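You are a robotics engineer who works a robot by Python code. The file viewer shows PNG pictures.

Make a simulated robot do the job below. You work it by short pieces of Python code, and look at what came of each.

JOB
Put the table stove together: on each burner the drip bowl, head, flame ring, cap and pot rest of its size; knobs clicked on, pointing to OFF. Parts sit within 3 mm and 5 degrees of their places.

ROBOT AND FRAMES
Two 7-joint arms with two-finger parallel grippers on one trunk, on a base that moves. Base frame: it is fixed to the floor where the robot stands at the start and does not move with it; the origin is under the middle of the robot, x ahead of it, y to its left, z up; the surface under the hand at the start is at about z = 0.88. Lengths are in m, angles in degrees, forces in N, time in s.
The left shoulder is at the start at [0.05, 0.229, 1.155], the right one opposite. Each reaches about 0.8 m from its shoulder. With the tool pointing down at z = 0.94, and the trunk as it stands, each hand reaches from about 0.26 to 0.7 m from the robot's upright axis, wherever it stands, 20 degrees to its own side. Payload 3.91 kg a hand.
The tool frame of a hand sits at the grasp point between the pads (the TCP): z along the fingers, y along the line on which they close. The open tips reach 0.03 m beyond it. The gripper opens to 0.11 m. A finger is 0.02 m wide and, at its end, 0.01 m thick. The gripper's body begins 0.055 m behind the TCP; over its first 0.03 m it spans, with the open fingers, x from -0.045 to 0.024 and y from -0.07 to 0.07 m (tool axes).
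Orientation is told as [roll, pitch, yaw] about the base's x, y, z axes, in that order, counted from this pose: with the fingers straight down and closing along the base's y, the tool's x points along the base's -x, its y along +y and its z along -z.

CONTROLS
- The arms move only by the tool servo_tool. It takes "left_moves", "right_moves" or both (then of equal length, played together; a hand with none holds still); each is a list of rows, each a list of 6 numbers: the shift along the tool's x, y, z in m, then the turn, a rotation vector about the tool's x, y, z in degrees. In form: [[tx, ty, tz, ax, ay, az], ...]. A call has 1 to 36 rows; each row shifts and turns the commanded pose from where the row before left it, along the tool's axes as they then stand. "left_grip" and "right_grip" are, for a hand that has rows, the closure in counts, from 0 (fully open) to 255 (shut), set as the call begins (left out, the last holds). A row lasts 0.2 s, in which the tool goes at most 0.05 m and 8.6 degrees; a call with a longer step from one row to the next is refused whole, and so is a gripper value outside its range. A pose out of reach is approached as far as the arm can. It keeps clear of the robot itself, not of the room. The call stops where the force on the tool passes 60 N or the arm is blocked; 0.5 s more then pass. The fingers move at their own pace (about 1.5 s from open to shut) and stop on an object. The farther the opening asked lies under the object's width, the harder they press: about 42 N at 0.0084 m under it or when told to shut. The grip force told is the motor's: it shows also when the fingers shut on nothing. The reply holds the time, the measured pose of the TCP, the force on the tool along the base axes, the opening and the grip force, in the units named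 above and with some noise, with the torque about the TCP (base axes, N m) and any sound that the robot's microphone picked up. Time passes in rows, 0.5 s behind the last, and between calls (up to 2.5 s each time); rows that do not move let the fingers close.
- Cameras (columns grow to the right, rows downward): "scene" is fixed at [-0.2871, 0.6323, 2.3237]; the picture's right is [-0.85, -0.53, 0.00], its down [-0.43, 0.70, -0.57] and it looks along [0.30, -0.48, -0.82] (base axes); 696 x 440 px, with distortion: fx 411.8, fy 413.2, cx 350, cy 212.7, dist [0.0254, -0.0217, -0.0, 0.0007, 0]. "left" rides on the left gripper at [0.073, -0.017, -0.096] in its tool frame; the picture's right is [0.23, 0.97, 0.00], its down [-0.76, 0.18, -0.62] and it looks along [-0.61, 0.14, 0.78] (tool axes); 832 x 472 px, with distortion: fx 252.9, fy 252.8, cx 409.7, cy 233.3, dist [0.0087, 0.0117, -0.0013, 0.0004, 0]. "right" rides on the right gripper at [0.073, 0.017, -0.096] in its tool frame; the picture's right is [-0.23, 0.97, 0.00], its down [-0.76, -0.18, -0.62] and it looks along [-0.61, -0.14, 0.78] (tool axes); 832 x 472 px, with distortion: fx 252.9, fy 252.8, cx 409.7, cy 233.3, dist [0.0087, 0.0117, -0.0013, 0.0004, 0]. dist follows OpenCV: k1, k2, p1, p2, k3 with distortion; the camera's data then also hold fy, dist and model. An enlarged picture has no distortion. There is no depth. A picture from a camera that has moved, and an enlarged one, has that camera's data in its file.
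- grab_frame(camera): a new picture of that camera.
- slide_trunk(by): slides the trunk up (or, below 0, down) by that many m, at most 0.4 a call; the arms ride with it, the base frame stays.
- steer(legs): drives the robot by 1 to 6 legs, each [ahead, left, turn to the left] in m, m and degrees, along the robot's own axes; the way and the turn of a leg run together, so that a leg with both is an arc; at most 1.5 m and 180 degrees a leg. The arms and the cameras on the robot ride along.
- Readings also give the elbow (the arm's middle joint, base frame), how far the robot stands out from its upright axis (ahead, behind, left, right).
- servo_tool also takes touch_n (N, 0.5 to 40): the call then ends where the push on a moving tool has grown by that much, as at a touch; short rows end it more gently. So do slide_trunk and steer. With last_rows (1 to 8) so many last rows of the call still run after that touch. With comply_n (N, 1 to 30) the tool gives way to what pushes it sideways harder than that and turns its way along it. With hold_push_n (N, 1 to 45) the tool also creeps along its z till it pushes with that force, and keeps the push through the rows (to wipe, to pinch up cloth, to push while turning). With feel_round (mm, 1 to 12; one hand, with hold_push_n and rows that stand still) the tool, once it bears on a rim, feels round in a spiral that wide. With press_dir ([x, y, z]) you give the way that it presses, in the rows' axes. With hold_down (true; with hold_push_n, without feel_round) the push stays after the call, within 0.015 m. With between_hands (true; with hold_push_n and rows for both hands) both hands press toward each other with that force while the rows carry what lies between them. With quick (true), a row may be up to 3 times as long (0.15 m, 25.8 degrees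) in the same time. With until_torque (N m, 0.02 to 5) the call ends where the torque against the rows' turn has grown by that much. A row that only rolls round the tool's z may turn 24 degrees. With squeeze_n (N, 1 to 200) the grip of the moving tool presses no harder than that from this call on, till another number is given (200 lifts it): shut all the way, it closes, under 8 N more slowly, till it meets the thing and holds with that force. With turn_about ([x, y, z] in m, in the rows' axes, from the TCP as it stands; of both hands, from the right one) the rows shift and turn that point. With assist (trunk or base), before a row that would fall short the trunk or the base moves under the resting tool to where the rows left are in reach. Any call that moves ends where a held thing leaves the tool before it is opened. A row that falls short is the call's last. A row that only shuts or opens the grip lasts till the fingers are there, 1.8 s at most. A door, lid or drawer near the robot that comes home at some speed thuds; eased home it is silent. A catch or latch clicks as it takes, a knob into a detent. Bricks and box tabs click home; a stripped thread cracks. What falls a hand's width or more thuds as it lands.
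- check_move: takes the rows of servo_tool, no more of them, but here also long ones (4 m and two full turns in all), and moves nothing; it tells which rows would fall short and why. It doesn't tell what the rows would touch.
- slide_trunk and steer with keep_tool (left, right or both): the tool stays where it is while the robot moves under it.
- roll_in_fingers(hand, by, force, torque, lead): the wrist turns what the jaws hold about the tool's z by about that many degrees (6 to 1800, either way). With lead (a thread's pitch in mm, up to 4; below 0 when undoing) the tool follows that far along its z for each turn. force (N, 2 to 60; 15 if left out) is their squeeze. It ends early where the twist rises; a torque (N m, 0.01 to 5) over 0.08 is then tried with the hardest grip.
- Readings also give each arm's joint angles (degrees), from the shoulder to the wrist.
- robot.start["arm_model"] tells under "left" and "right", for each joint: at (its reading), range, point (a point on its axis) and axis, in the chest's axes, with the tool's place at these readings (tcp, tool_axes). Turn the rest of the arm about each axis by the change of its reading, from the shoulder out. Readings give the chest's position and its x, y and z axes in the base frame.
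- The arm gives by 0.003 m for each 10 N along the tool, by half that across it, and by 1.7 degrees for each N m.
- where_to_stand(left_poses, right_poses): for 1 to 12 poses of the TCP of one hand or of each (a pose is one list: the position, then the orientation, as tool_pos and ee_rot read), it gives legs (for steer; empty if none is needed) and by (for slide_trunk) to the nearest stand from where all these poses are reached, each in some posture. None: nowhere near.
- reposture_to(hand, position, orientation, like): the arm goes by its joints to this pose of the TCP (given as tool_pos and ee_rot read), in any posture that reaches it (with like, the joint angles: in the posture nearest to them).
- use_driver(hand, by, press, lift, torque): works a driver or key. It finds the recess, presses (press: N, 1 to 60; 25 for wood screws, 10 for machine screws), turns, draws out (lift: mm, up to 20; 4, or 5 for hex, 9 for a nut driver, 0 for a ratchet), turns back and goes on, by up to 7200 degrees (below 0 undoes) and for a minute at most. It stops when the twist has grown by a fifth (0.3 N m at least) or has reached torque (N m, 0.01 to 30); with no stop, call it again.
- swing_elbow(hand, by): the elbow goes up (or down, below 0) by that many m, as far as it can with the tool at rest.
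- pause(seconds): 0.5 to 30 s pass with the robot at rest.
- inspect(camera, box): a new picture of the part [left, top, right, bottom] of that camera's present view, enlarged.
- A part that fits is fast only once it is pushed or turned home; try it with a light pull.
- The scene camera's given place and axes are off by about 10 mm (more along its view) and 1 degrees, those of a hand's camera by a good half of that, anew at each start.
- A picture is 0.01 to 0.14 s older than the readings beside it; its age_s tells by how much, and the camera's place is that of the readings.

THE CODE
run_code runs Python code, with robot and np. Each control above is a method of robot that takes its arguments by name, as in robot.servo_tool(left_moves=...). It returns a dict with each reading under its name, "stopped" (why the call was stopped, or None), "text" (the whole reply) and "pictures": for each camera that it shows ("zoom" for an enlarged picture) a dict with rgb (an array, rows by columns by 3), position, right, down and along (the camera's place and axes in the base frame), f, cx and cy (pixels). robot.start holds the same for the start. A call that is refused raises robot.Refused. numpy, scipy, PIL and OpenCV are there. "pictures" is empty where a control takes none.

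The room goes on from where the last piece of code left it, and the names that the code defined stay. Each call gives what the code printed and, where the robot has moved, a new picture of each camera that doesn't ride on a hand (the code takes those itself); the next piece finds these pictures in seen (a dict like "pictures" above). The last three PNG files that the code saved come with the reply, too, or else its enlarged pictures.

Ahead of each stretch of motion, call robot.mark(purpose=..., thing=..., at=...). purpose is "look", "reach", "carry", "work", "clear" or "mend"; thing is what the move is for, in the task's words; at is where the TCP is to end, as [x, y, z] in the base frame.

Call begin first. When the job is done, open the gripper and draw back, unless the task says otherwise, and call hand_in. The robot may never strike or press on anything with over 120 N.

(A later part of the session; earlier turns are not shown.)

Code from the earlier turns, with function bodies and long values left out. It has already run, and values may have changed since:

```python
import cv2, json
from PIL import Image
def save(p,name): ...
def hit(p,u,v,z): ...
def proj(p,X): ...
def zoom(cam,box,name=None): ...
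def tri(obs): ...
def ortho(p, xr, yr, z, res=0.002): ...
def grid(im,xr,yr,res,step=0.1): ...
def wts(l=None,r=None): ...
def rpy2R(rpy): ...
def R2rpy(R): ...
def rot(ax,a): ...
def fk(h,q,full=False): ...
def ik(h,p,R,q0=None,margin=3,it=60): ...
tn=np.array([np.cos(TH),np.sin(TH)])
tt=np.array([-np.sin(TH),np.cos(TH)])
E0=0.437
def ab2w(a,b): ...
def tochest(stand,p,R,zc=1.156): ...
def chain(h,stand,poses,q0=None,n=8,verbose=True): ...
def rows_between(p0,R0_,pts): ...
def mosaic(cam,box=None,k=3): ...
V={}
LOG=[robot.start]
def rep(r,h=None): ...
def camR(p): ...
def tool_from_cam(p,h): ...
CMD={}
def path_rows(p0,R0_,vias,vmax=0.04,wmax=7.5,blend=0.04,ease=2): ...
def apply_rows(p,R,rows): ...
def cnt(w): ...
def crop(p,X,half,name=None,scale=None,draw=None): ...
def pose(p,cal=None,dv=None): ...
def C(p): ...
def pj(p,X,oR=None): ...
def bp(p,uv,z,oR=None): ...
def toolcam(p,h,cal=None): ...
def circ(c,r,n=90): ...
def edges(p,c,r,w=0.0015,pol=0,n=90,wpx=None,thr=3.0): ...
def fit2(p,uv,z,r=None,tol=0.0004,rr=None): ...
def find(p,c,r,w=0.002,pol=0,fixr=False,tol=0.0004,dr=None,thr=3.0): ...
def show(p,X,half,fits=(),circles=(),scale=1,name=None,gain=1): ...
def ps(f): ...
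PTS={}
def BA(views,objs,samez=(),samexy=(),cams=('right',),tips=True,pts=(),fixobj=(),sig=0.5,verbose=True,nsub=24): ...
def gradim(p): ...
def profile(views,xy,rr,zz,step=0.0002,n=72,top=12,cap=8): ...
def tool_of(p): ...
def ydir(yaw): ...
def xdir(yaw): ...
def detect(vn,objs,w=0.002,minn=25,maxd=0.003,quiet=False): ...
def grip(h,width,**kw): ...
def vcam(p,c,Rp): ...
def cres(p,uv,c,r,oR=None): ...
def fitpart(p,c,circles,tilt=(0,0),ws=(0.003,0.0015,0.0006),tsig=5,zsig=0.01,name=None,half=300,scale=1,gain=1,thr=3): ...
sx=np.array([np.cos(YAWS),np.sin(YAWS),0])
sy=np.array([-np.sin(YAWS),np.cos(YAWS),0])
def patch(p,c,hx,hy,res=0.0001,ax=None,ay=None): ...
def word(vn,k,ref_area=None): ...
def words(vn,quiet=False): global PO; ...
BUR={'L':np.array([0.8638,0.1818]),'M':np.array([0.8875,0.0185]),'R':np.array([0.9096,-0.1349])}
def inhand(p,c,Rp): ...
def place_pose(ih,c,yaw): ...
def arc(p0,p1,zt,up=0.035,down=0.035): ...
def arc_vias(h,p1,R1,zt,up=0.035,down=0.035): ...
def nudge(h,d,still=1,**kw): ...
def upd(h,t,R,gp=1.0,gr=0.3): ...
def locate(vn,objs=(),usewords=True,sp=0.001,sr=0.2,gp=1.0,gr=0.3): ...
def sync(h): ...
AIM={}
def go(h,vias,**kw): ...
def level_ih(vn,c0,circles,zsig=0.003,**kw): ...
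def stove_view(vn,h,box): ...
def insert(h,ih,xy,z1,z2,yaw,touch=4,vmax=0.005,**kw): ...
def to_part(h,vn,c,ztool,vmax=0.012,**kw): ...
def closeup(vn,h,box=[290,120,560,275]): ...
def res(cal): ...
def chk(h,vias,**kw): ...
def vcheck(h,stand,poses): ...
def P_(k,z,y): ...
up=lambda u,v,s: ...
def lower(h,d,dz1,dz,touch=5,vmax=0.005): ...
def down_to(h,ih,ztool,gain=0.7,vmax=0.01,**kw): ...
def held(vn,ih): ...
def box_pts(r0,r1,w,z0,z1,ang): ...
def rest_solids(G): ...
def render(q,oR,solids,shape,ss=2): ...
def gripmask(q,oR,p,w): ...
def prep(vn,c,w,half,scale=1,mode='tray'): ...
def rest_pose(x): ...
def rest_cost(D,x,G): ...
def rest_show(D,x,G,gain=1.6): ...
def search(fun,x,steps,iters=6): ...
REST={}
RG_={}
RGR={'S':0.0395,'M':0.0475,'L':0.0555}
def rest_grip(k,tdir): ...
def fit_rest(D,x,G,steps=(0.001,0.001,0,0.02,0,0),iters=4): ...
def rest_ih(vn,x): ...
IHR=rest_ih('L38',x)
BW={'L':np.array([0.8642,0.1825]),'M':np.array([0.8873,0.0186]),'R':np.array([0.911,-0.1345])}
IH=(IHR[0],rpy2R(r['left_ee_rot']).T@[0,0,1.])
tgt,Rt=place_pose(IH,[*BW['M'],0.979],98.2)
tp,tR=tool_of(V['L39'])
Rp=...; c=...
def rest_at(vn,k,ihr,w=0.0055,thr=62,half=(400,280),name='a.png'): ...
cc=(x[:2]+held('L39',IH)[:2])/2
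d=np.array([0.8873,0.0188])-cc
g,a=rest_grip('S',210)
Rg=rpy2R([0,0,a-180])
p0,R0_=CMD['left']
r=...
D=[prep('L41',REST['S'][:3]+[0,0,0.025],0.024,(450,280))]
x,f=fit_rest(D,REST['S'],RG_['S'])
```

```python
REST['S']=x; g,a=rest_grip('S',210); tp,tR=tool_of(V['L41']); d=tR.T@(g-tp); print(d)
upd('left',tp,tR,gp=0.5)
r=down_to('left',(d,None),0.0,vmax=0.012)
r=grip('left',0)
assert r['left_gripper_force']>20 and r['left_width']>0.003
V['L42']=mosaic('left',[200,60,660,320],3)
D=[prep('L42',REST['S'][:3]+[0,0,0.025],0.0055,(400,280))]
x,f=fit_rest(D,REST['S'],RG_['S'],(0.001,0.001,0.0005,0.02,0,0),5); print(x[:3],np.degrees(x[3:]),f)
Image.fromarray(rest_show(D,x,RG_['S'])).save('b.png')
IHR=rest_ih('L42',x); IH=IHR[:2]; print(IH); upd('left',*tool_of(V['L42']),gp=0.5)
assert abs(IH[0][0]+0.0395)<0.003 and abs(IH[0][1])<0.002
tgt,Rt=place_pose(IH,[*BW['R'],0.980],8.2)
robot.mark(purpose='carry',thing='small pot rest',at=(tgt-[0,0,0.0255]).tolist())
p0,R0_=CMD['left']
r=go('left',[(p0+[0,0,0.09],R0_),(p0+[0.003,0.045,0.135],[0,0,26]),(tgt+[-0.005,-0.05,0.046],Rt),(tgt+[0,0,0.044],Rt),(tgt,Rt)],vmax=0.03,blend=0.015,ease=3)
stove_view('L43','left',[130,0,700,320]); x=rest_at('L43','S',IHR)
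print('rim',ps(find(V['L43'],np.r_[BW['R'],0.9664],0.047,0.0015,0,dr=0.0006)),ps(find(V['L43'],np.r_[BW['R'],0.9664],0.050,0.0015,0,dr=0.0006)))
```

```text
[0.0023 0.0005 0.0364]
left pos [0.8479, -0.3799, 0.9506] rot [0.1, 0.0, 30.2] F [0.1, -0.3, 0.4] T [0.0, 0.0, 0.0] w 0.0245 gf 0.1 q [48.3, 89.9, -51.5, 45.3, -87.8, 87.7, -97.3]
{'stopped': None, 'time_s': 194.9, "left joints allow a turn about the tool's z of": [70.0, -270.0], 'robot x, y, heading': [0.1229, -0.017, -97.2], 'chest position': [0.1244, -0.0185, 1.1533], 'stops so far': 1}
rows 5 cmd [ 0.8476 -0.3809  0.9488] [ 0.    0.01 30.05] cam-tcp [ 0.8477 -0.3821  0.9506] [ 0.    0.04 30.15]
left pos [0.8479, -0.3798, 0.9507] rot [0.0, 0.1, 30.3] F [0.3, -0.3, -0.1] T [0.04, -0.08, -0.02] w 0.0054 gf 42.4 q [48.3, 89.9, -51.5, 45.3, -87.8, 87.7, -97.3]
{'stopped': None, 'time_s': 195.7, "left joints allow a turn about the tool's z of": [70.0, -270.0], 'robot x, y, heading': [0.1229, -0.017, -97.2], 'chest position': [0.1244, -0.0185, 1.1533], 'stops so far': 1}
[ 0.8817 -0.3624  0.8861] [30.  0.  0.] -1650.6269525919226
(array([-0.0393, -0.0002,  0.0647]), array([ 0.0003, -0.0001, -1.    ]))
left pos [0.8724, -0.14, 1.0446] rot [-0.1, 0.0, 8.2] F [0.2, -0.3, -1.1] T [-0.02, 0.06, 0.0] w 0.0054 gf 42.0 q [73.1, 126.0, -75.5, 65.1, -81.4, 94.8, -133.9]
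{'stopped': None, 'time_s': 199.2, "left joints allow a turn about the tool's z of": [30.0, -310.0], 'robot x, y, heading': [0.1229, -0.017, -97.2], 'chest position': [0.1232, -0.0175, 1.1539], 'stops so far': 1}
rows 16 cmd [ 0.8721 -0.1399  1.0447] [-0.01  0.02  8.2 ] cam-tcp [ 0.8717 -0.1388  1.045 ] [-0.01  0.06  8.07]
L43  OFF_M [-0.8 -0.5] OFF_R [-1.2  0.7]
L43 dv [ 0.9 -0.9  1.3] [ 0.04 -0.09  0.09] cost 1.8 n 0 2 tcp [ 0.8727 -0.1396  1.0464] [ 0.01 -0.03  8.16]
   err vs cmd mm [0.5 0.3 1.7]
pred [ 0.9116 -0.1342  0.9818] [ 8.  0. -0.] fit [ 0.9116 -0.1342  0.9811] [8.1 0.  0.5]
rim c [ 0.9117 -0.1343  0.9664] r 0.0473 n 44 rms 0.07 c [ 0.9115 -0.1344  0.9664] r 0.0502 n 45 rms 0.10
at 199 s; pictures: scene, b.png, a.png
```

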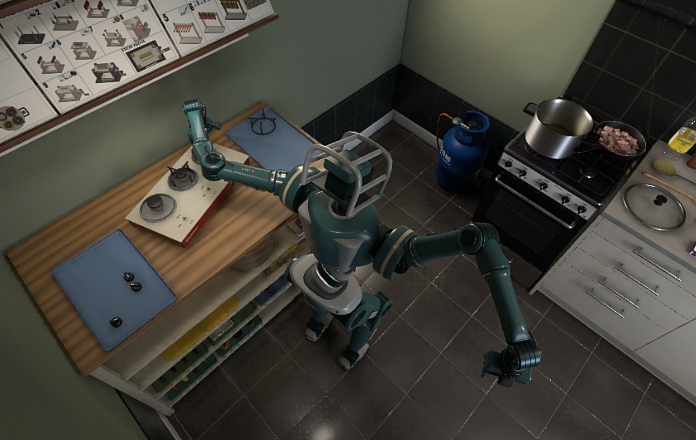

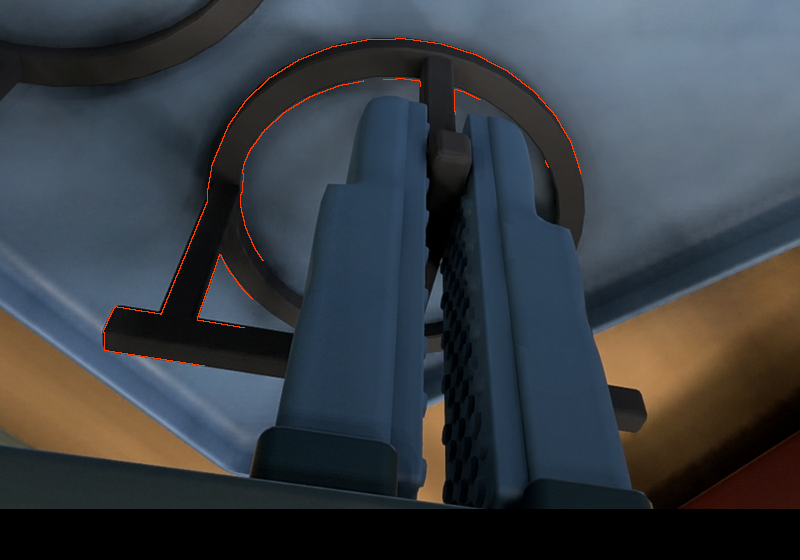

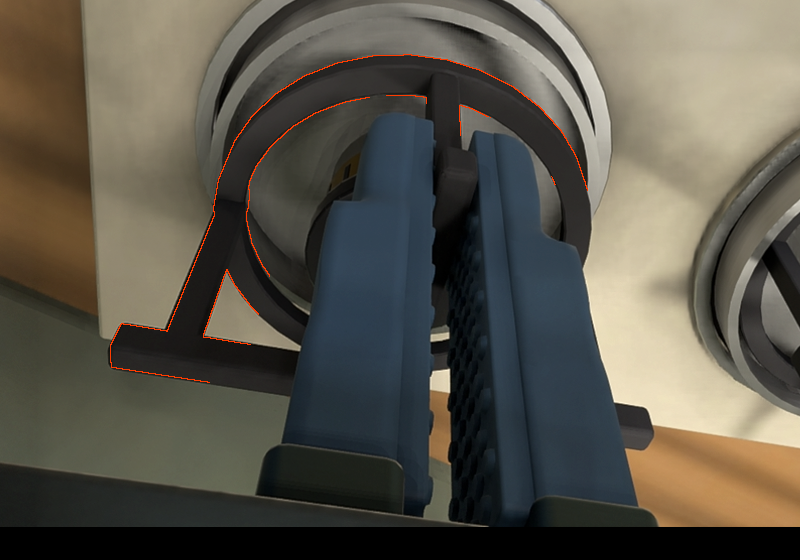

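```python
r=lower('left',[-0.0008,-0.0002],0.004,0.9815-0.9515,touch=5,vmax=0.005)
stove_view('L44','left',[130,0,700,320]); print(held('L44',IH))
print('rim',ps(find(V['L44'],np.r_[BW['R'],0.9664],0.050,0.0015,0,dr=0.0006)))
show(V['L44'],np.r_[BW['R'],0.975],(400,280),name='a.png',gain=1.3,scale=0.8);
```

```text
left pos [0.872, -0.14, 1.0206] rot [-0.1, 0.0, 8.2] F [1.6, 0.3, 0.0] T [0.01, 0.03, 0.0] w 0.0054 gf 42.2 q [75.1, 126.1, -80.3, 66.4, -81.1, 91.3, -133.5]
{'stopped': "stopped in row 8 (left hand): the force on the tool changed by as much as was asked; the commanded pose now lies on the row's line, as far along as the tool got", 'time_s': 201.4, "left joints allow a turn about the tool's z of": [40.0, -310.0], 'robot x, y, heading': [0.1229, -0.017, -97.2], 'chest position': [0.123, -0.0176, 1.1539], 'stops so far': 1, 'stopped in row 8 (left hand)': "the force on the tool changed by as much as was asked; the commanded pose now lies on the row's line, as far along as the tool got"}
rows 8 cmd [ 0.8715 -0.1397  1.0208] [-0.02 -0.    8.15] cam-tcp [ 0.8709 -0.1394  1.021 ] [-0.05 -0.01  8.06]
L44  OFF_R [-1.3  0.6]
L44 dv [ 1.  -0.5 -0. ] [-0.05 -0.1  -0.01] cost 0.7 n 0 1 tcp [ 0.872  -0.14    1.0211] [-0.12 -0.1   8.05]
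   err vs cmd mm [ 0.6 -0.3  0.3]
[ 0.9111 -0.1348  0.9564]
rim c [ 0.912  -0.1344  0.9664] r 0.0505 n 50 rms 0.10
at 201 s; pictures: scene, a.png
```

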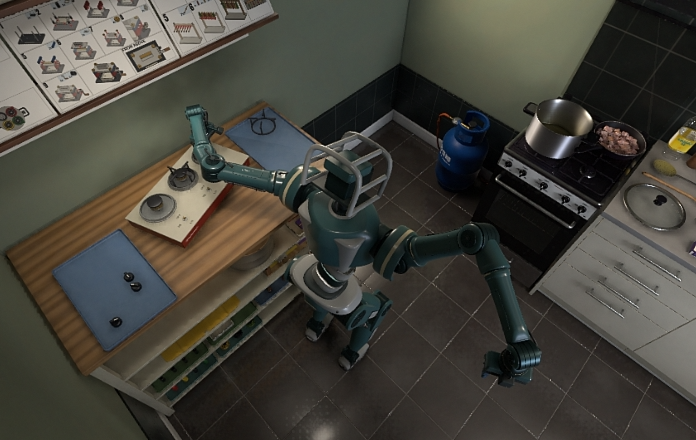

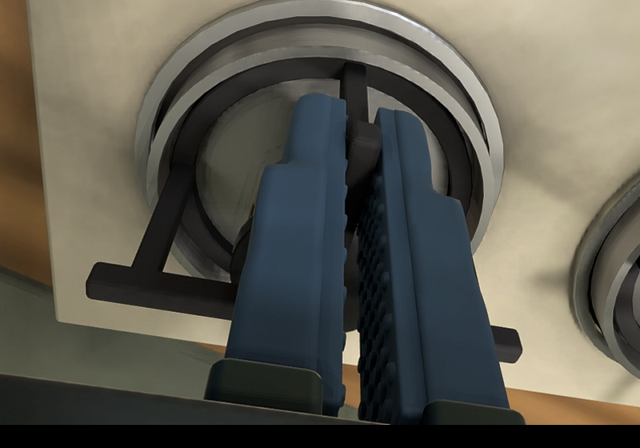

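```python
g,a=rest_grip('L',122); Rg=rpy2R([0,0,a]); print(g,a)
p0,R0_=CMD['left']
vias=[(p0+[0,0,0.042],R0_),(p0+[-0.015,-0.05,0.048],[0,0,25]),(g+[0.0,0.04,0.09],[0,0,110]),(g+[0,0,0.062],Rg),(g+[0,0,0.038],Rg)]
print(chk('left',vias+[(g,Rg),(g+[0,0,0.08],Rg),(g+[-0.03,0.02,0.165],Rg)],vmax=0.045,wmax=8.5))
robot.mark(purpose='clear',thing='small pot rest',at=(CMD['left'][0]+[0,0,0.04]).tolist())
r=grip('left',0.024)
robot.mark(purpose='reach',thing='large pot rest',at=g.tolist())
r=go('left',vias,vmax=0.035,wmax=8.2,blend=0.015,ease=2)
V['L45']=mosaic('left',[200,0,660,300],3)
D=[prep('L45',REST['L'][:3]+0.02*xdir(a)+[0,0,0.025],0.024,(450,330))]
x,f=fit_rest(D,REST['L'],RG_['L']); print(x[:3],np.degrees(x[3:]),f)
Image.fromarray(rest_show(D,x,RG_['L'])).save('a.png')
```

```text
[ 0.8296 -0.4303  0.948 ] 121.71084496095565
every row is in reach
left pos [0.8719, -0.1401, 1.0205] rot [-0.1, 0.0, 8.2] F [-0.6, 0.8, -0.3] T [-0.02, -0.03, 0.03] w 0.0245 gf 0.2 q [75.1, 126.1, -80.3, 66.4, -81.1, 91.3, -133.5]
{'stopped': None, 'time_s': 201.9, "left joints allow a turn about the tool's z of": [40.0, -310.0], 'robot x, y, heading': [0.1229, -0.017, -97.2], 'chest position': [0.123, -0.0176, 1.1539], 'stops so far': 1}
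left pos [0.8298, -0.4294, 0.9845] rot [0.0, -0.2, 121.9] F [-0.1, 0.3, -0.3] T [0.01, 0.02, -0.01] w 0.0245 gf 0.0 q [60.2, 78.5, -37.6, 38.5, -111.8, 99.7, -5.5]
{'stopped': None, 'time_s': 206.0, "left joints allow a turn about the tool's z of": [160.0, -180.0], 'robot x, y, heading': [0.1229, -0.017, -97.2], 'chest position': [0.1241, -0.0173, 1.1552], 'stops so far': 1}
rows 18 cmd [ 0.8296 -0.4303  0.986 ] [  0.     0.   121.71] cam-tcp [ 0.8292 -0.429   0.9846] [  0.06  -0.25 121.76]
[ 0.8579 -0.4759  0.8855] [31.5676  0.      0.    ] -4896.568014905868
at 206 s; pictures: scene, a.png
```

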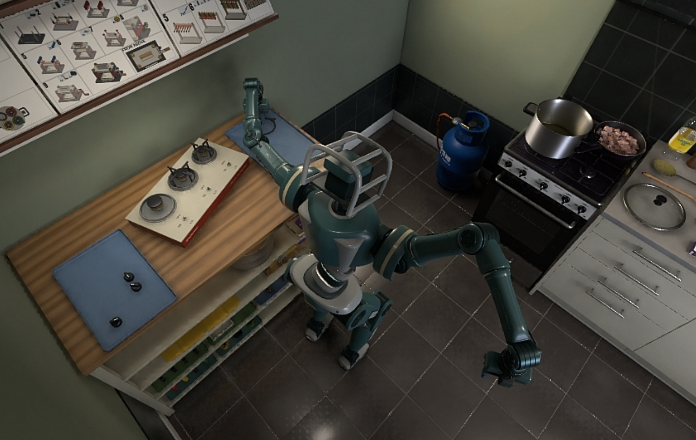

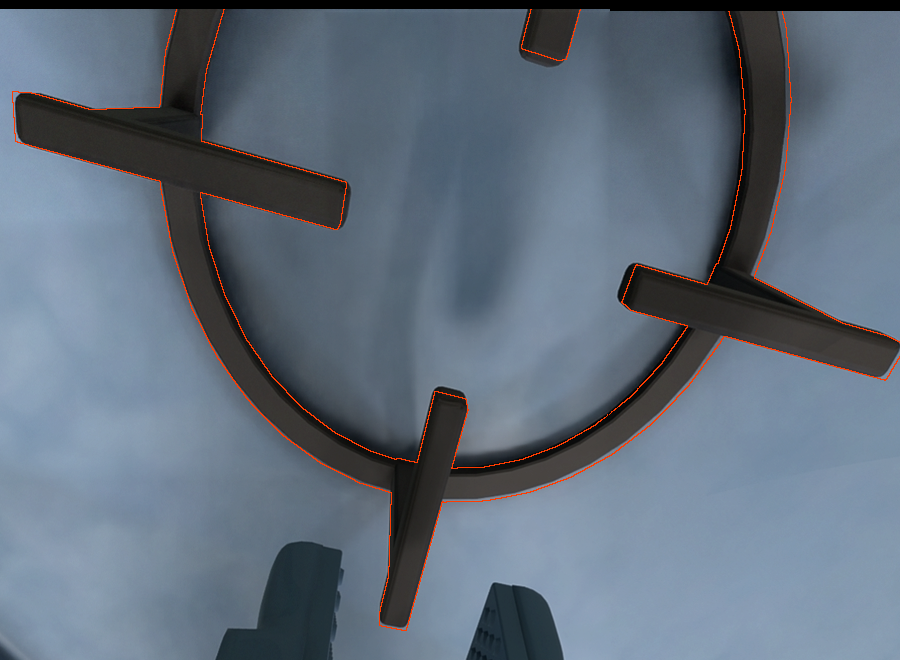

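```python
def fn(y):
    G=RG_['L'].copy(); G[[0,1,3,5,6,7]]=y[3:]; return rest_cost(D,np.r_[y[:2],0.8855,y[2],0,0],G)
y,f=search(fn,np.r_[x[:2],x[3],RG_['L'][[0,1,3,5,6,7]]],[0.0005,0.0005,0.01]+[0.0005]*6,3); RG_['L'][[0,1,3,5,6,7]]=y[3:]; x=np.r_[y[:2],0.8855,y[2],0,0]; print(y)
REST['L']=x; g,a=rest_grip('L',122); tp,tR=tool_of(V['L45']); d=tR.T@(g-tp); print(d)
upd('left',tp,tR,gp=0.5)
r=down_to('left',(d,None),0.0,vmax=0.012)
r=grip('left',0)
assert r['left_gripper_force']>20 and r['left_width']>0.003
V['L46']=mosaic('left',[170,0,700,300],3)
D=[prep('L46',REST['L'][:3]+0.03*xdir(a)+[0,0,0.025],0.0055,(500,330))]
x,f=fit_rest(D,REST['L'],RG_['L'],(0.001,0.001,0.0005,0.02,0,0),5); print(x[:3],np.degrees(x[3:]),f)
IHR=rest_ih('L46',x); IH=IHR[:2]; print(IH); upd('left',*tool_of(V['L46']),gp=0.5)
assert abs(IH[0][0]-0.0555)<0.003 and abs(IH[0][1])<0.002
pl=np.r_[BW['L'],0]+RGR['L']*xdir(188.2); pl[2]=1.019
robot.mark(purpose='carry',thing='large pot rest',at=pl.tolist())
p0,R0_=CMD['left']
r=go('left',[(p0+[0,0,0.05],R0_),(p0+[-0.04,0.025,0.162],[0,0,130])],vmax=0.035,blend=0.02,ease=2)
V['L47']=mosaic('left',[170,0,700,300],3)
tp,tR=tool_of(V['L47']); Rr=tR@IHR[2]; c0=tp+tR@IHR[0]; x0=np.r_[c0,np.arctan2(Rr[1,0],Rr[0,0]),-Rr[1,2],Rr[0,2]]
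D=[prep('L47',c0+0.03*xdir(130)+[0,0,0.025],0.0055,(500,330))]
x,f=fit_rest(D,x0,RG_['L'],(0.0005,0.0005,0.0005,0.01,0.005,0.005),4); print(x0[:3],np.degrees(x0[3:]),x[:3],np.degrees(x[3:]))
Image.fromarray(rest_show(D,x,RG_['L'])).save('a.png'); print(rest_ih('L47',x)[:2])
```

```text
[ 0.858  -0.4758  0.551   0.0609  0.0065  0.0041  0.0221  0.0064  0.0057]
[-0.0004 -0.0001  0.0366]
left pos [0.8293, -0.4302, 0.9484] rot [0.0, -0.1, 121.9] F [-0.9, -0.4, 0.3] T [0.01, -0.01, -0.03] w 0.0245 gf 0.1 q [52.7, 78.5, -38.0, 38.4, -106.2, 94.0, -4.9]
{'stopped': None, 'time_s': 207.3, "left joints allow a turn about the tool's z of": [160.0, -170.0], 'robot x, y, heading': [0.1229, -0.017, -97.2], 'chest position': [0.1242, -0.017, 1.1552], 'stops so far': 1}
rows 5 cmd [ 0.8293 -0.4293  0.9487] [  0.02  -0.07 121.72] cam-tcp [ 0.8295 -0.4301  0.9479] [ -0.05  -0.11 121.71]
left pos [0.8293, -0.4302, 0.9485] rot [0.0, -0.1, 121.9] F [0.3, 0.2, 0.1] T [-0.02, -0.03, -0.01] w 0.0056 gf 42.1 q [52.7, 78.5, -38.0, 38.5, -106.2, 94.0, -4.8]
{'stopped': None, 'time_s': 208.0, "left joints allow a turn about the tool's z of": [160.0, -170.0], 'robot x, y, heading': [0.1229, -0.017, -97.2], 'chest position': [0.1242, -0.0171, 1.1552], 'stops so far': 1}
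[ 0.8585 -0.4768  0.8853] [31.5676  0.      0.    ] -3546.1649603366536
(array([ 0.0549, -0.0001,  0.0626]), array([-0.0014, -0.0013, -1.    ]))
left pos [0.7902, -0.404, 1.1092] rot [0.1, 0.0, 130.3] F [-1.0, -0.7, -2.1] T [0.07, 0.03, 0.01] w 0.0059 gf 41.9 q [115.5, 86.2, -85.3, 55.3, -106.7, 115.3, 12.9]
{'stopped': None, 'time_s': 210.2, "left joints allow a turn about the tool's z of": [180.0, -160.0], 'robot x, y, heading': [0.1229, -0.0169, -97.2], 'chest position': [0.1234, -0.0177, 1.1567], 'stops so far': 1}
rows 7 cmd [ 0.7894 -0.4048  1.1103] [  0.   0. 130.] cam-tcp [ 0.7882 -0.405   1.1096] [  0.09  -0.04 130.25]
[ 0.8237 -0.4469  1.0469] [40.1183 -0.144   0.0987] [ 0.8236 -0.4469  1.0468] [40.1899  0.0708  0.0271]
(array([ 0.0549, -0.0001,  0.0627]), array([ 0.0006,  0.0021, -1.    ]))
at 210 s; pictures: scene, a.png
```

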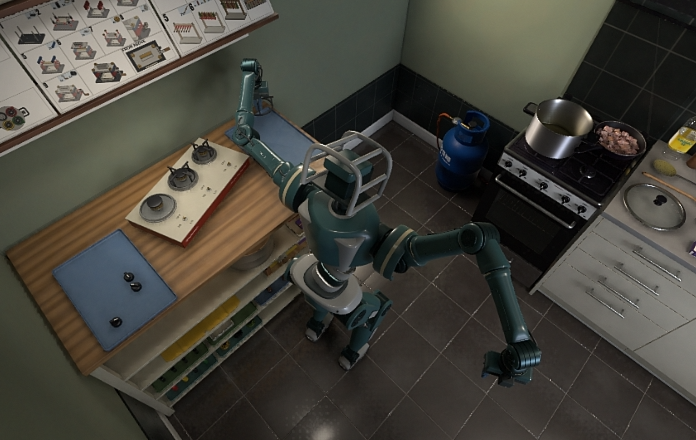

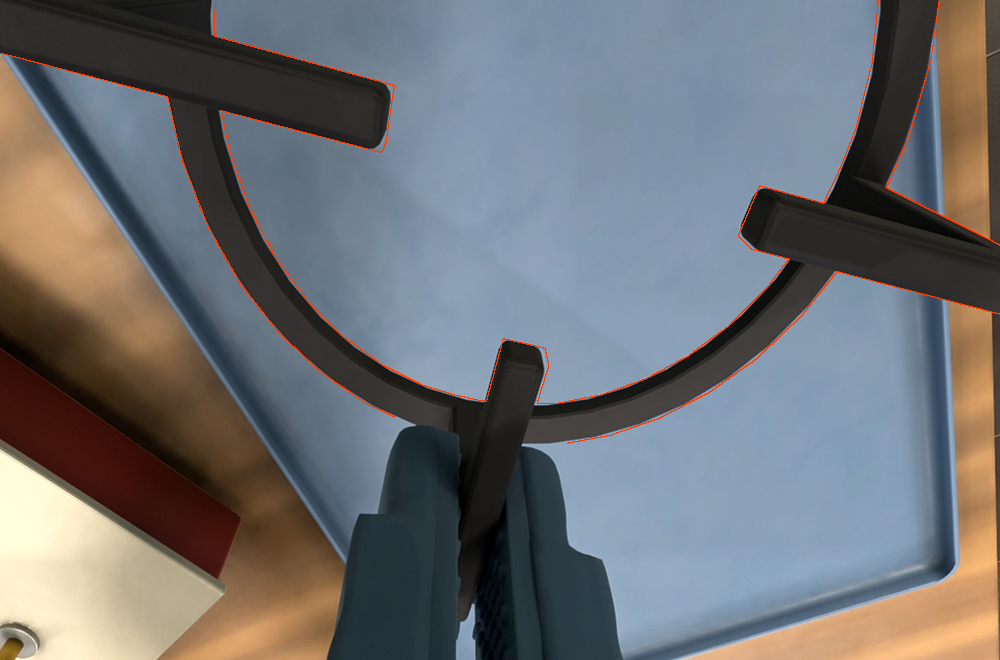

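```python
stC=[*ab2w(-0.385,0.082),-57]; print(stC)
STEM={'L':np.array([0.735,0.163]),'M':np.array([0.7585,0.0]),'R':np.array([0.781,-0.1535])}
KN={1:(0.714,0.464),2:(0.767,0.453),3:(0.665,0.593)}
pc=[('hov',[pl[0],pl[1],1.10],[0,0,188.2]),('pl',pl,[0,0,188.2]),('up',pl+[0,0,0.05],[0,0,188.2]),
    ('k1',[*KN[1],0.93],[0,0,210]),('sR',[*STEM['R'],1.02],[0,0,188.2]),('k2',[*KN[2],0.93],[0,0,175]),('m',[0.76,0.25,1.05],[0,0,92]),('sM',[*STEM['M'],1.02],[0,0,8.2]),('k3',[*KN[3],0.93],[0,0,52]),('sL',[*STEM['L'],1.02],[0,0,188.2])]
chain('left',stC,pc,q0=LOG[-1]['left_joint angles']); vcheck('left',stC,pc)
```

```text
[np.float64(0.0683952553010759), np.float64(0.06892088981071448), -57]
hov       err 0.1/0.2 d 0.539 [ 164.   87. -140.   64.  -98.  112.   39.] elbow z 1.18
pl        err 0.1/0.1 d 0.525 [ 161.   96. -143.   69. -102.  105.   40.] elbow z 1.13
up        err 0.1/0.1 d 0.532 [ 163.   91. -141.   67. -100.  110.   40.] elbow z 1.16
k1        err 0.0/0.1 d 0.530 [ 121.  128.  -93.   67. -117.  102.   24.] elbow z 1.06
sR        err 0.0/0.2 d 0.583 [ 111.   42. -132.   43.  -59.   84.   59.] elbow z 1.23
k2        err 0.0/0.0 d 0.567 [ 137.  117.  -97.   51. -129.  103.  -17.] elbow z 1.06
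m         err 0.0/0.2 d 0.490 [ 112.  106.  -88.   81. -100.  112.  -59.] elbow z 1.13
sM        err 0.0/0.0 d 0.498 [ 105.   77.  -99.   79.  -88.   96. -114.] elbow z 1.18
k3        err 0.0/0.2 d 0.582 [ 104.  128.  -89.   43. -105.   92. -156.] elbow z 1.11
sL        err 0.0/0.0 d 0.451 [ 124.  104. -106.   93.  -97.  108.   54.] elbow z 1.12
every row is in reach
at 210 s; pictures: scene
```

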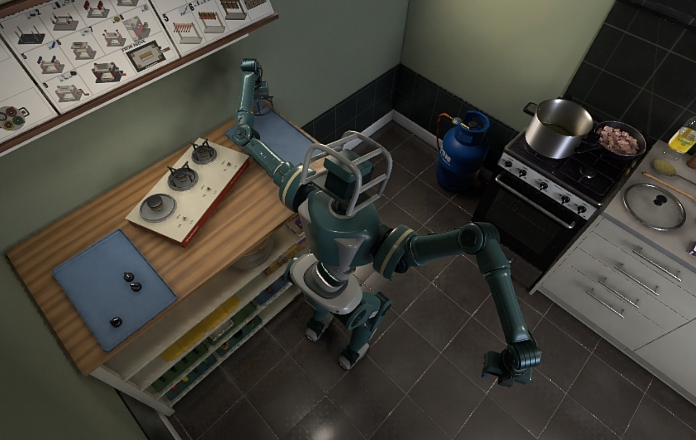

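```python
robot.mark(purpose='carry',thing='large pot rest',at=pl.tolist())
r=robot.steer(legs=[[-0.0788,-0.0654,0],[0,0,40.2]]); rep(r,'left')
q=np.array(r['chest position'][:2]); print('a,b',q@tn-E0,q@tt)
AIM.pop('left',None); sync('left'); print(CMD['left'][0],R2rpy(CMD['left'][1]))
V['L48']=mosaic('left',[100,0,832,330],3); words('L48'); locate('L48',gp=0.6)
save(dict(rgb=cv2.resize(V['L48']['rgb'],None,fx=0.5,fy=0.5,interpolation=cv2.INTER_AREA)),'a.png')
```

```text
left pos [0.8258, 0.1986, 1.1095] rot [0.0, 0.1, 170.1] F [0.7, -0.4, -1.4] T [-0.03, 0.12, 0.01] w 0.0059 gf 42.5 q [115.3, 86.1, -85.2, 55.2, -106.8, 115.2, 12.8]
{'stopped': None, 'time_s': 213.4, 'robot x, y, heading': [0.0703, 0.0732, -57.3], 'chest position': [0.0696, 0.0688, 1.1571], 'stops so far': 1}
a,b -0.3837973999370359 0.08214063152021835
[0.8265 0.1989 1.1099] [  0.0564   0.0221 170.0309]
L48  OFF_M [-1. -0.] HI_M [-1.1 -0.1] LO_M [-1.3 -0. ] OFF_R [-1.2 -0.3] HI_R [-1.1 -0.4] LO_R [-1.3 -0.5]
L48 dv [ 0.3 -0.2 -0. ] [ 0.02 -0.11  0.04] cost 1.0 n 0 6 tcp [0.8276 0.1991 1.1101] [  0.02   0.13 170.07]
   err vs cmd mm [1.2 0.2 0.2]
at 213 s; pictures: scene, a.png
```

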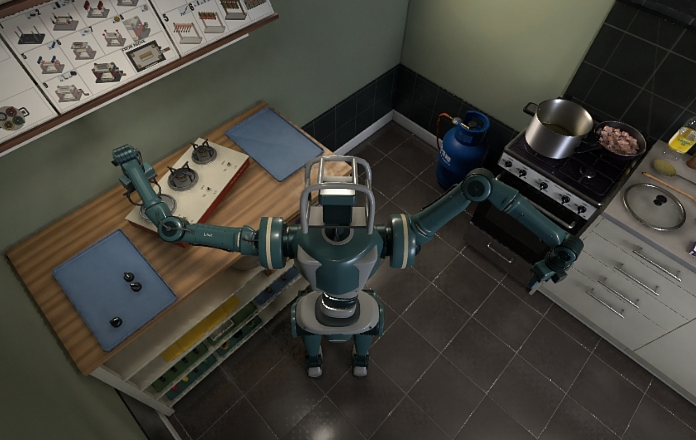

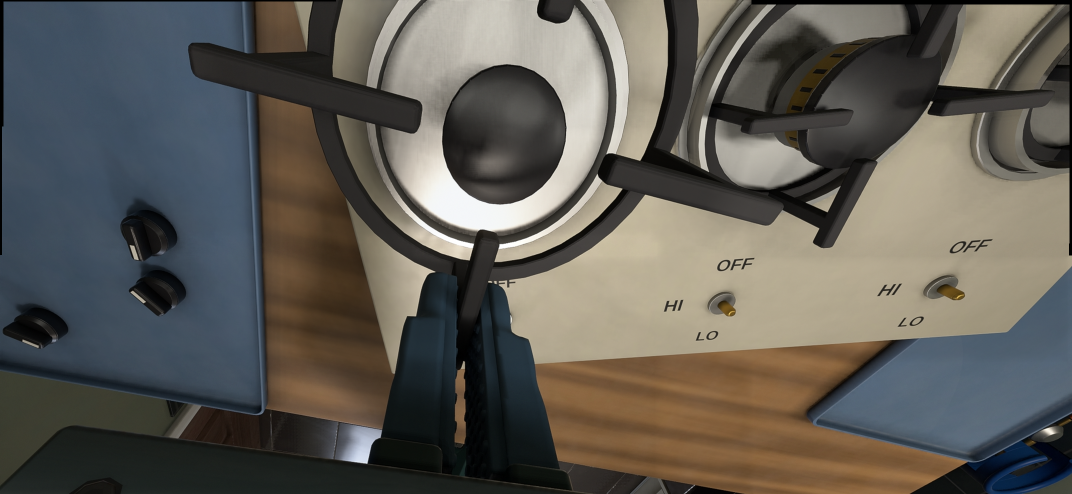

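```python
print('cap L',ps(find(V['L48'],np.r_[BUR['L'],0.9975],0.0286,0.003,1,dr=0.0008)),'bowl',ps(find(V['L48'],np.r_[BW['L'],0.9664],0.063,0.0015,0,dr=0.0006)),BUR['L'])
IH=(np.array([0.0549,-0.0001,0.0627]),np.array([0.0,0.0005,-1.]))
tgt,Rt=place_pose(IH,[*(BW['L']+BUR['L'])/2,0.981],188.2)
r=go('left',[(tgt+[0,0,0.04],Rt),(tgt,Rt)],vmax=0.02,blend=0.012,ease=2)
stove_view('L49','left',[130,0,800,320]); x=rest_at('L49','L',IHR,half=(500,380),thr=55)
print('rim',ps(find(V['L49'],np.r_[BW['L'],0.9664],0.063,0.0015,0,dr=0.0006)),ps(find(V['L49'],np.r_[BW['L'],0.9664],0.066,0.0015,0,dr=0.0006)))
print('cap L',ps(find(V['L49'],np.r_[BUR['L'],0.9975],0.0286,0.003,1,dr=0.0008)))
```

```text
cap L c [0.8652 0.181  0.9975] r 0.0289 n 90 rms 0.09 bowl c [0.8643 0.183  0.9664] r 0.0632 n 63 rms 0.03 [0.8649 0.181 ]
left pos [0.8105, 0.1739, 1.042] rot [0.1, 0.0, -171.7] F [-0.6, 0.9, -2.3] T [0.0, 0.14, 0.0] w 0.0059 gf 42.4 q [105.9, 92.4, -89.9, 68.3, -96.6, 104.4, 40.6]
{'stopped': None, 'time_s': 215.4, "left joints allow a turn about the tool's z of": [210.0, -130.0], 'robot x, y, heading': [0.0703, 0.0732, -57.3], 'chest position': [0.0697, 0.0688, 1.1571], 'stops so far': 1}
rows 7 cmd [0.8102 0.1739 1.0437] [   0.03    0.   -171.8 ] cam-tcp [0.8094 0.174  1.0429] [   0.16    0.07 -171.75]
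L49  HI_L [-1.5 -0.1] OFF_M [-1.1 -0.1] HI_M [-1.2 -0.3] LO_M [-1.1 -0.3] OFF_R [-1.   0.2] HI_R [-0.9  0. ] LO_R [-0.9 -0.1]
L49 dv [ 0.7  0.2 -0.1] [-0.06 -0.14 -0.03] cost 0.8 n 0 7 tcp [0.8103 0.1741 1.0427] [   0.23    0.2  -171.78]
   err vs cmd mm [ 0.   0.2 -1. ]
pred [0.8648 0.1818 0.9802] [98.1 -0.3 -0.3] fit [0.8649 0.1828 0.9757] [97.9  2.1 -0.8]
rim c [0.8658 0.1826 0.9664] r 0.0626 n 21 rms 0.15 c [0.8621 0.1828 0.9664] r 0.0654 n 21 rms 0.18
cap L c [0.8647 0.1807 0.9975] r 0.0288 n 72 rms 0.04
at 215 s; pictures: scene, a.png
```

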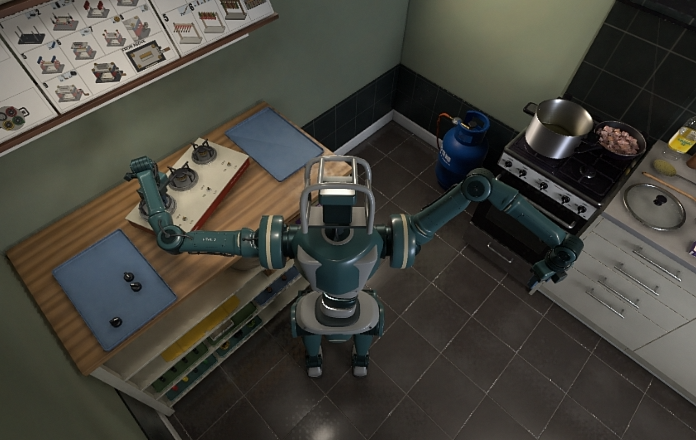

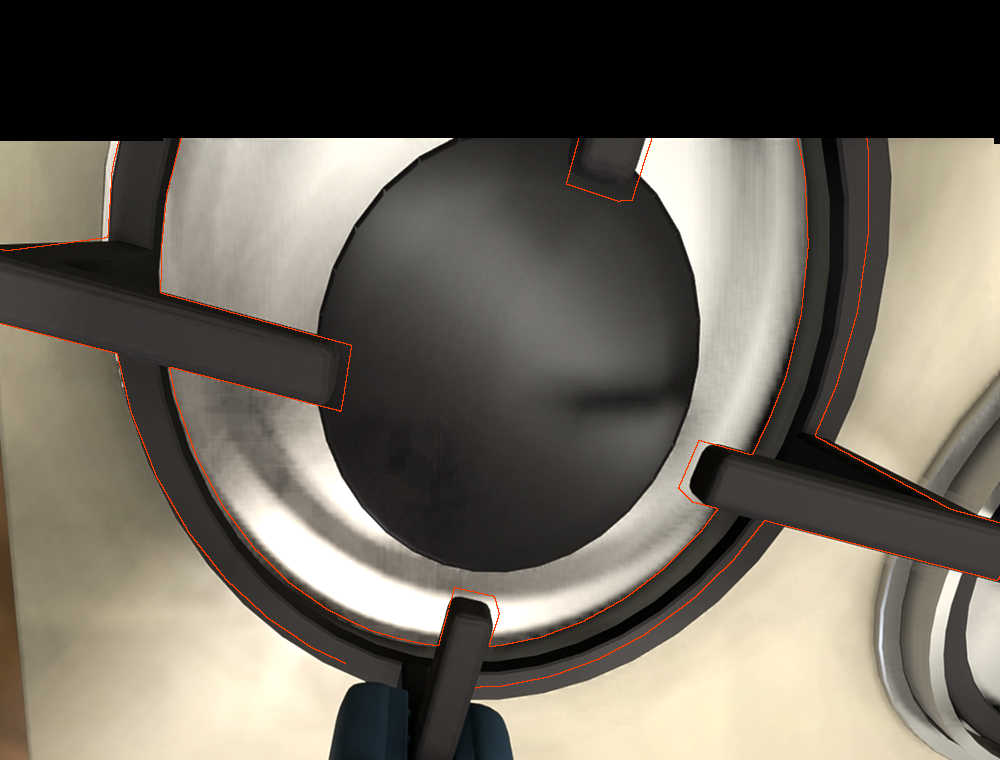

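```python
def toolview(vn):
    p=dict(V[vn]); o,R=toolcam(p,p['cam']); q={k:p[k] for k in ('rgb','f','cx','cy')}; q.update(position=o,right=R[:,0],down=R[:,1],along=R[:,2],cam='none'); return q
a_=patch(toolview('L47'),np.array([0.035,0,0.0067]),0.03,0.06,0.00015,np.array([1.,0,0]),np.array([0,-1.,0]))[0]
b_=patch(toolview('L49'),np.array([0.035,0,0.0067]),0.03,0.06,0.00015,np.array([1.,0,0]),np.array([0,-1.,0]))[0]
Image.fromarray(np.dstack([a_.mean(2),b_.mean(2),b_.mean(2)]).astype(np.uint8)).save('b.png')
r=lower('left',[-0.0002,0.0004],0.004,0.980-0.9515,touch=5,vmax=0.005)
stove_view('L50','left',[130,0,800,320]); print(held('L50',IH))
show(V['L50'],np.r_[BW['L'],0.975]-0.02*sx,(560,330),name='a.png',gain=1.3,scale=0.7);
```

```text
left pos [0.8098, 0.1755, 1.0182] rot [0.2, 0.1, -171.8] F [-0.8, -0.6, -2.0] T [-0.04, 0.09, -0.01] w 0.0059 gf 41.8 q [103.0, 93.7, -91.8, 69.6, -94.6, 100.0, 41.1]
{'stopped': "stopped in row 7 (left hand): the force on the tool changed by as much as was asked; the commanded pose now lies on the row's line, as far along as the tool got", 'time_s': 217.4, "left joints allow a turn about the tool's z of": [210.0, -130.0], 'robot x, y, heading': [0.0703, 0.0732, -57.3], 'chest position': [0.0695, 0.0688, 1.157], 'stops so far': 1, 'stopped in row 7 (left hand)': "the force on the tool changed by as much as was asked; the commanded pose now lies on the row's line, as far along as the tool got"}
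rows 7 cmd [0.8096 0.1744 1.018 ] [   0.13    0.05 -171.8 ] cam-tcp [0.8095 0.1734 1.0177] [   0.24    0.04 -171.82]
L50  HI_L [ 0.1 -1.6] OFF_M [-0.1 -1.4] HI_M [-0.2 -1.6] LO_M [-0.2 -1.7] OFF_R [-0.3 -1.7] HI_R [-0.2 -1.8]
L50 dv [0.  1.4 0.3] [ 0.06 -0.05  0.01] cost 1.4 n 0 6 tcp [0.8096 0.1749 1.018 ] [   0.19    0.1  -171.81]
   err vs cmd mm [-0.1  0.5  0. ]
[0.864  0.1826 0.9554]
at 217 s; pictures: scene, b.png, a.png
```

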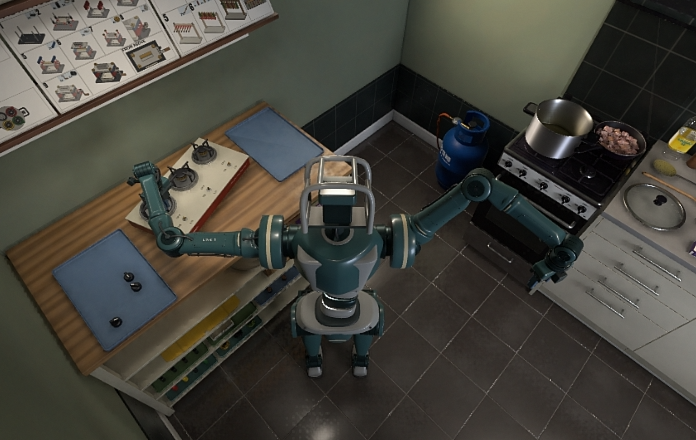

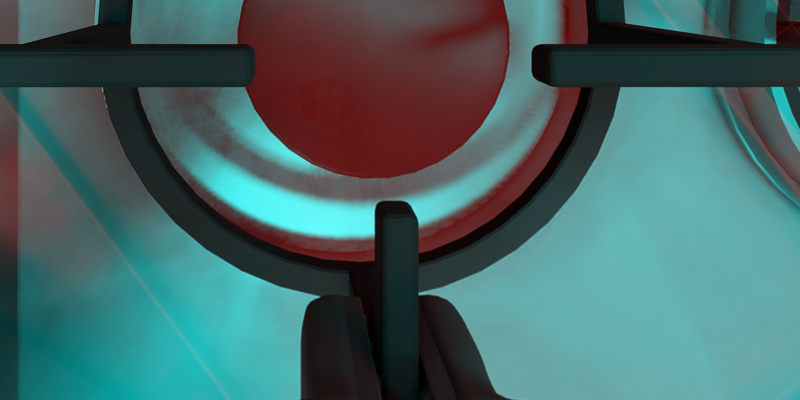

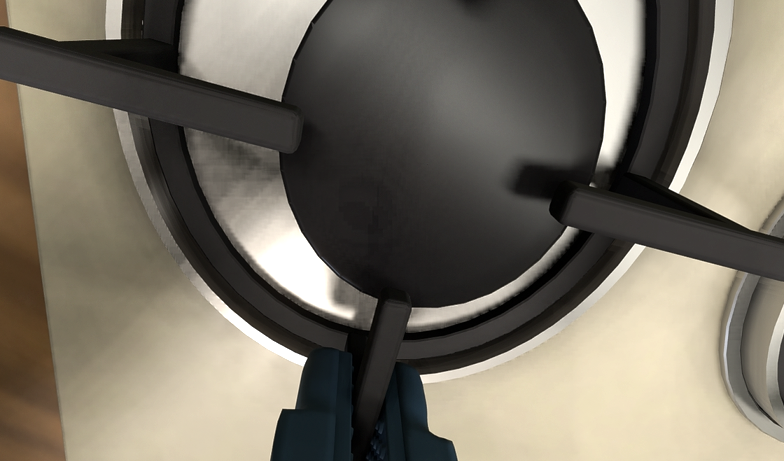

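```python
def stripe(p,c,half=0.022,res=0.0001,show_=False):
    im,X=patch(p,np.array(c),half,half,res,np.array([1.,0,0]),np.array([0,1.,0])); f=im.astype(float)
    g=np.minimum(f[...,0],f[...,1]); m=(g>0.72*np.percentile(g,99.6))&(f[...,0]>0.95*f[...,2])
    m=cv2.morphologyEx(m.astype(np.uint8),cv2.MORPH_OPEN,np.ones((7,7),np.uint8)); n,lab,st,_=cv2.connectedComponentsWithStats(m)
    best=None
    for i in range(1,n):
        P=X[lab==i][:,:2]; cc=P.mean(0); w,v=np.linalg.eigh(np.cov(P.T)); Ln,Wd=np.sqrt(12*w[::-1])
        if 0.008<Ln<0.016 and 0.002<Wd<0.0052 and (best is None or st[i,4]>best[0]): best=(st[i,4],np.r_[cc,c[2]],np.degrees(np.arctan2(v[1,1],v[0,1])),Ln,Wd)
    return None if best is None else best[1:]
KS={}
for k,c0,vs in [(1,(0.72,0.468),['R3','R4','R1','R2','L48']),(2,(0.76,0.453),['R3','R4','R5','R2','L48']),(3,(0.66,0.588),['R3','R14','L48'])]:
    ob=[]
    for vn in vs:
        s_=stripe(V[vn],[*c0,0.915])
        if s_: ob.append((C(V[vn]),*pj(V[vn],s_[0])[0])); print(k,vn,s_[0],'%.1f %.4f %.4f'%s_[1:])
    if len(ob)>1: KS[k],e=tri(ob); print('->',KS[k],e)
ims=[show(V[vn],[*xy,0.90],h,scale=200/h,gain=2.2) for vn,xy,h in [('R14',KN[3],180),('R5',KN[2],150),('R4',KN[1],100),('R2',KN[1],60)]]
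Image.fromarray(np.hstack(ims)).save('a.png')
```

```text
1 R3 [0.7158 0.4661 0.915 ] -149.9 0.0119 0.0030
1 R4 [0.7167 0.4663 0.915 ] -149.9 0.0118 0.0030
1 R1 [0.7151 0.4658 0.915 ] -149.9 0.0119 0.0029
1 R2 [0.7153 0.4659 0.915 ] -149.7 0.0119 0.0029
1 L48 [0.7169 0.4666 0.915 ] -149.8 0.0118 0.0031
-> [0.7163 0.4662 0.9143] [0.3, 0.2, 0.3, 0.3, 0.9]
2 R3 [0.7566 0.4508 0.915 ] 170.8 0.0119 0.0029
2 R4 [0.7575 0.451  0.915 ] 170.8 0.0119 0.0029
2 R5 [0.7577 0.4507 0.915 ] 170.7 0.0118 0.0029
2 R2 [0.7561 0.4506 0.915 ] 170.8 0.0121 0.0029
2 L48 [0.7578 0.4513 0.915 ] 170.8 0.0119 0.0031
-> [0.7573 0.4508 0.9145] [0.3, 0.1, 0.4, 0.4, 0.8]
3 R3 [0.6595 0.5878 0.915 ] 55.4 0.0118 0.0029
3 R14 [0.6594 0.5877 0.915 ] 55.3 0.0117 0.0030
3 L48 [0.6602 0.5888 0.915 ] 55.5 0.0120 0.0031
-> [0.6598 0.588  0.9151] [0.4, 0.5, 0.9]
at 217 s; pictures: a.png
```

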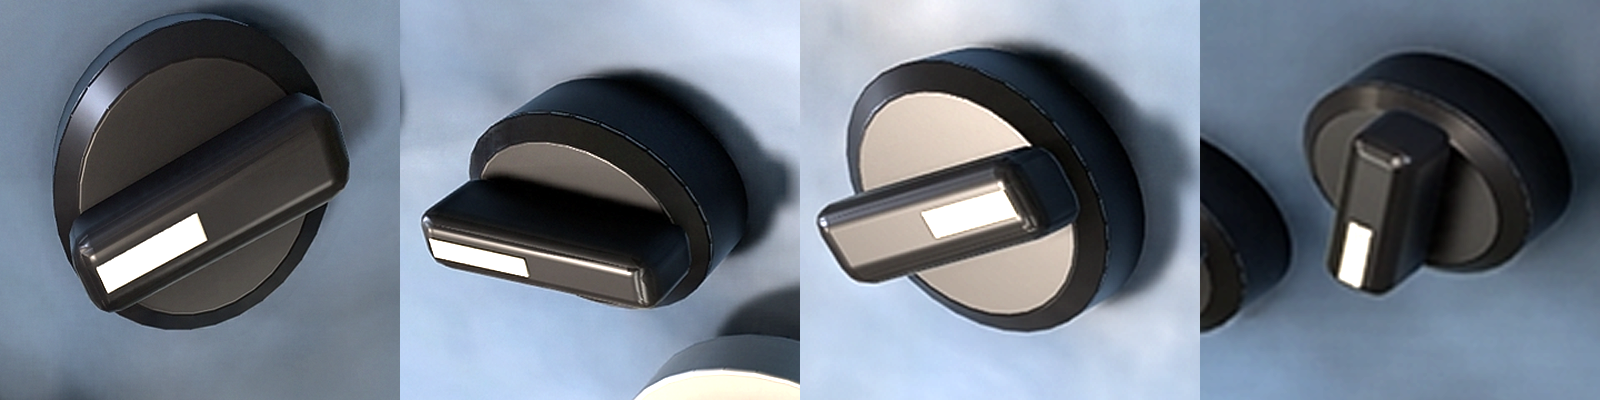

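```python
KD={1:30.1,2:170.8,3:235.4}
for k,vs in [(1,['R3','R4','R2']),(2,['R3','R4','R5']),(3,['R3','R14'])]:
    for d_ in (0.008,0.0085,0.009,0.0095):
        print(k,d_,end=' '); profile(vs,(KS[k]-d_*xdir(KD[k]))[:2],(0.011,0.021),(0.883,0.905),top=3,cap=15)
for k,vs in dict(L=['R7','R8','R3','R22','L17','L19'],M=['R12','R3','L39','L48','L49','L19'],R=['R35','L39','L48','L49','L20']).items():
    c0=PTS['OFF_'+k]-0.0325*sx
    for vn in vs:
        try: f=find(V[vn],np.r_[c0[:2],0.9535],0.009,0.002,0,dr=0.0008,tol=0.0002)
        except Exception: f=None
        if f and f['n']>25: print(k,vn,ps(f),'rel OFF %.4f %.4f'%((f['c']-PTS['OFF_'+k])@sx,(f['c']-PTS['OFF_'+k])@sy))
```

```text
1 0.008 [((16.8), (897.8), (7.4)), ((13.8), (902.0), (7.3)), ((16.4), (885.0), (6.9))]
1 0.0085 [((13.6), (902.2), (6.5)), ((14.6), (904.6), (6.4)), ((17.0), (896.2), (6.3))]
1 0.009 [((14.8), (904.8), (6.1)), ((14.4), (903.8), (6.0)), ((17.2), (895.2), (5.7))]
1 0.0095 [((14.0), (897.2), (6.0)), ((14.4), (904.0), (6.0)), ((14.6), (899.2), (5.5))]
2 0.008 [((14.4), (903.4), (7.7)), ((16.4), (899.6), (6.7)), ((17.4), (885.2), (6.6))]
2 0.0085 [((14.4), (903.6), (7.0)), ((17.6), (884.8), (6.4)), ((15.8), (899.4), (6.3))]
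2 0.009 [((15.2), (901.4), (6.5)), ((18.0), (884.2), (6.3)), ((15.4), (899.8), (6.3))]
2 0.0095 [((14.8), (899.4), (6.6)), ((18.2), (883.6), (6.2)), ((13.4), (903.6), (5.7))]
3 0.008 [((17.0), (896.0), (6.9)), ((18.6), (889.6), (5.5)), ((14.8), (903.0), (5.3))]
3 0.0085 [((17.2), (894.6), (6.9)), ((19.0), (889.0), (5.6)), ((18.6), (890.2), (5.1))]
3 0.009 [((17.4), (892.8), (5.6)), ((19.0), (887.4), (4.8)), ((15.0), (900.0), (4.6))]
3 0.0095 [((17.6), (890.8), (5.2)), ((17.0), (892.6), (5.1)), ((19.2), (886.2), (4.7))]
L R7 c [0.7356 0.1628 0.9535] r 0.0088 n 78 rms 0.06 rel OFF -0.0315 -0.0006
L R8 c [0.7349 0.1624 0.9535] r 0.0089 n 72 rms 0.07 rel OFF -0.0322 -0.0010
L R3 c [0.7355 0.1629 0.9535] r 0.0087 n 66 rms 0.09 rel OFF -0.0316 -0.0006
L R22 c [0.7344 0.1622 0.9535] r 0.0091 n 71 rms 0.04 rel OFF -0.0327 -0.0011
L L17 c [0.7356 0.1629 0.9535] r 0.0092 n 66 rms 0.07 rel OFF -0.0315 -0.0005
M R12 c [ 0.7589 -0.0007  0.9535] r 0.0090 n 71 rms 0.05 rel OFF -0.0317 -0.0008
M R3 c [ 0.7595 -0.0014  0.9535] r 0.0092 n 46 rms 0.08 rel OFF -0.0312 -0.0016
M L39 c [ 0.7589 -0.0003  0.9535] r 0.0090 n 61 rms 0.08 rel OFF -0.0316 -0.0004
M L48 c [ 0.7591 -0.0007  0.9535] r 0.0092 n 68 rms 0.06 rel OFF -0.0315 -0.0009
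M L49 c [ 0.7591 -0.0008  0.9535] r 0.0091 n 69 rms 0.06 rel OFF -0.0315 -0.0009
M L19 c [ 0.7591 -0.0006  0.9535] r 0.0088 n 79 rms 0.05 rel OFF -0.0315 -0.0008
R R35 c [ 0.7813 -0.1542  0.9535] r 0.0088 n 77 rms 0.07 rel OFF -0.0315 -0.0007
R L39 c [ 0.7809 -0.1543  0.9535] r 0.0090 n 51 rms 0.05 rel OFF -0.0319 -0.0008
R L48 c [ 0.7812 -0.1544  0.9535] r 0.0091 n 73 rms 0.07 rel OFF -0.0315 -0.0009
R L49 c [ 0.7812 -0.1545  0.9535] r 0.0092 n 69 rms 0.09 rel OFF -0.0316 -0.0010
R L20 c [ 0.7813 -0.1544  0.9535] r 0.0088 n 60 rms 0.04 rel OFF -0.0315 -0.0009
at 217 s; pictures: none, as the robot has not moved
```

```python
for k in 'LMR': STEM[k]=(PTS['OFF_'+k]-0.0316*sx-0.0008*sy)[:2]
print(STEM)
for k,vs in [(1,['R3','R4','R2']),(2,['R3','R4','R5']),(3,['R3','R14'])]:
    for d_ in (0.0065,0.007,0.0075):
        print(k,d_,end=' '); profile(vs,(KS[k]-d_*xdir(KD[k]))[:2],(0.011,0.021),(0.883,0.905),top=4,cap=15)
print('stem'); profile(['L39','L48','L49','R35','L20'],STEM['R'],(0.001,0.005),(0.96,0.98),top=4,cap=15)
V['stemL_1']['dv']=V['R7']['dv']
ims=[show(V[vn],[*STEM[k],0.962],h,scale=200/h,gain=1.1,circles=[([*STEM[k],0.9535],0.009),([*STEM[k],0.9535],0.0035),([*STEM[k],0.9715],0.002),([*STEM[k],0.970],0.0035)]) for vn,k,h in [('stemL_1','L',130),('L39','R',110),('L17','L',60),('L49','M',70)]]
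Image.fromarray(np.hstack(ims)).save('a.png')
```

```text
{'L': array([0.7355, 0.1626]), 'M': array([ 0.759 , -0.0007]), 'R': array([ 0.7811, -0.1543])}
1 0.0065 [((13.8), (902.0), (9.1)), ((17.0), (898.8), (8.8)), ((16.6), (884.6), (7.6)), ((18.8), (890.4), (6.0))]
1 0.007 [((17.0), (898.6), (10.3)), ((13.6), (901.6), (9.8)), ((17.0), (885.0), (8.6)), ((19.0), (890.2), (5.6))]
1 0.0075 [((17.0), (898.0), (9.9)), ((13.8), (901.4), (9.0)), ((17.0), (884.8), (7.6)), ((18.6), (891.6), (5.5))]
2 0.0065 [((13.8), (902.0), (8.1)), ((17.2), (898.8), (8.0)), ((17.2), (885.6), (6.9)), ((16.8), (887.0), (6.5))]
2 0.007 [((17.0), (899.0), (9.8)), ((13.6), (902.0), (9.2)), ((14.4), (903.2), (8.4)), ((17.2), (886.0), (8.0))]
2 0.0075 [((16.8), (899.4), (9.0)), ((14.0), (902.8), (8.7)), ((17.0), (885.6), (7.1)), ((19.6), (890.0), (5.4))]
3 0.0065 [((17.0), (899.2), (10.3)), ((18.6), (894.6), (6.2)), ((13.8), (902.4), (5.9)), ((17.0), (887.2), (5.8))]
3 0.007 [((17.0), (899.4), (8.4)), ((18.8), (894.0), (5.5)), ((17.4), (888.4), (5.4)), ((17.2), (887.4), (5.4))]
3 0.0075 [((17.0), (897.8), (7.2)), ((16.8), (894.4), (5.3)), ((14.6), (904.2), (5.2)), ((18.4), (890.0), (5.2))]
stem
[((2.4), (966.4), (12.4)), ((3.6), (964.8), (8.9)), ((1.0), (970.0), (3.7)), ((1.0), (971.2), (3.6))]
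at 217 s; pictures: a.png
```

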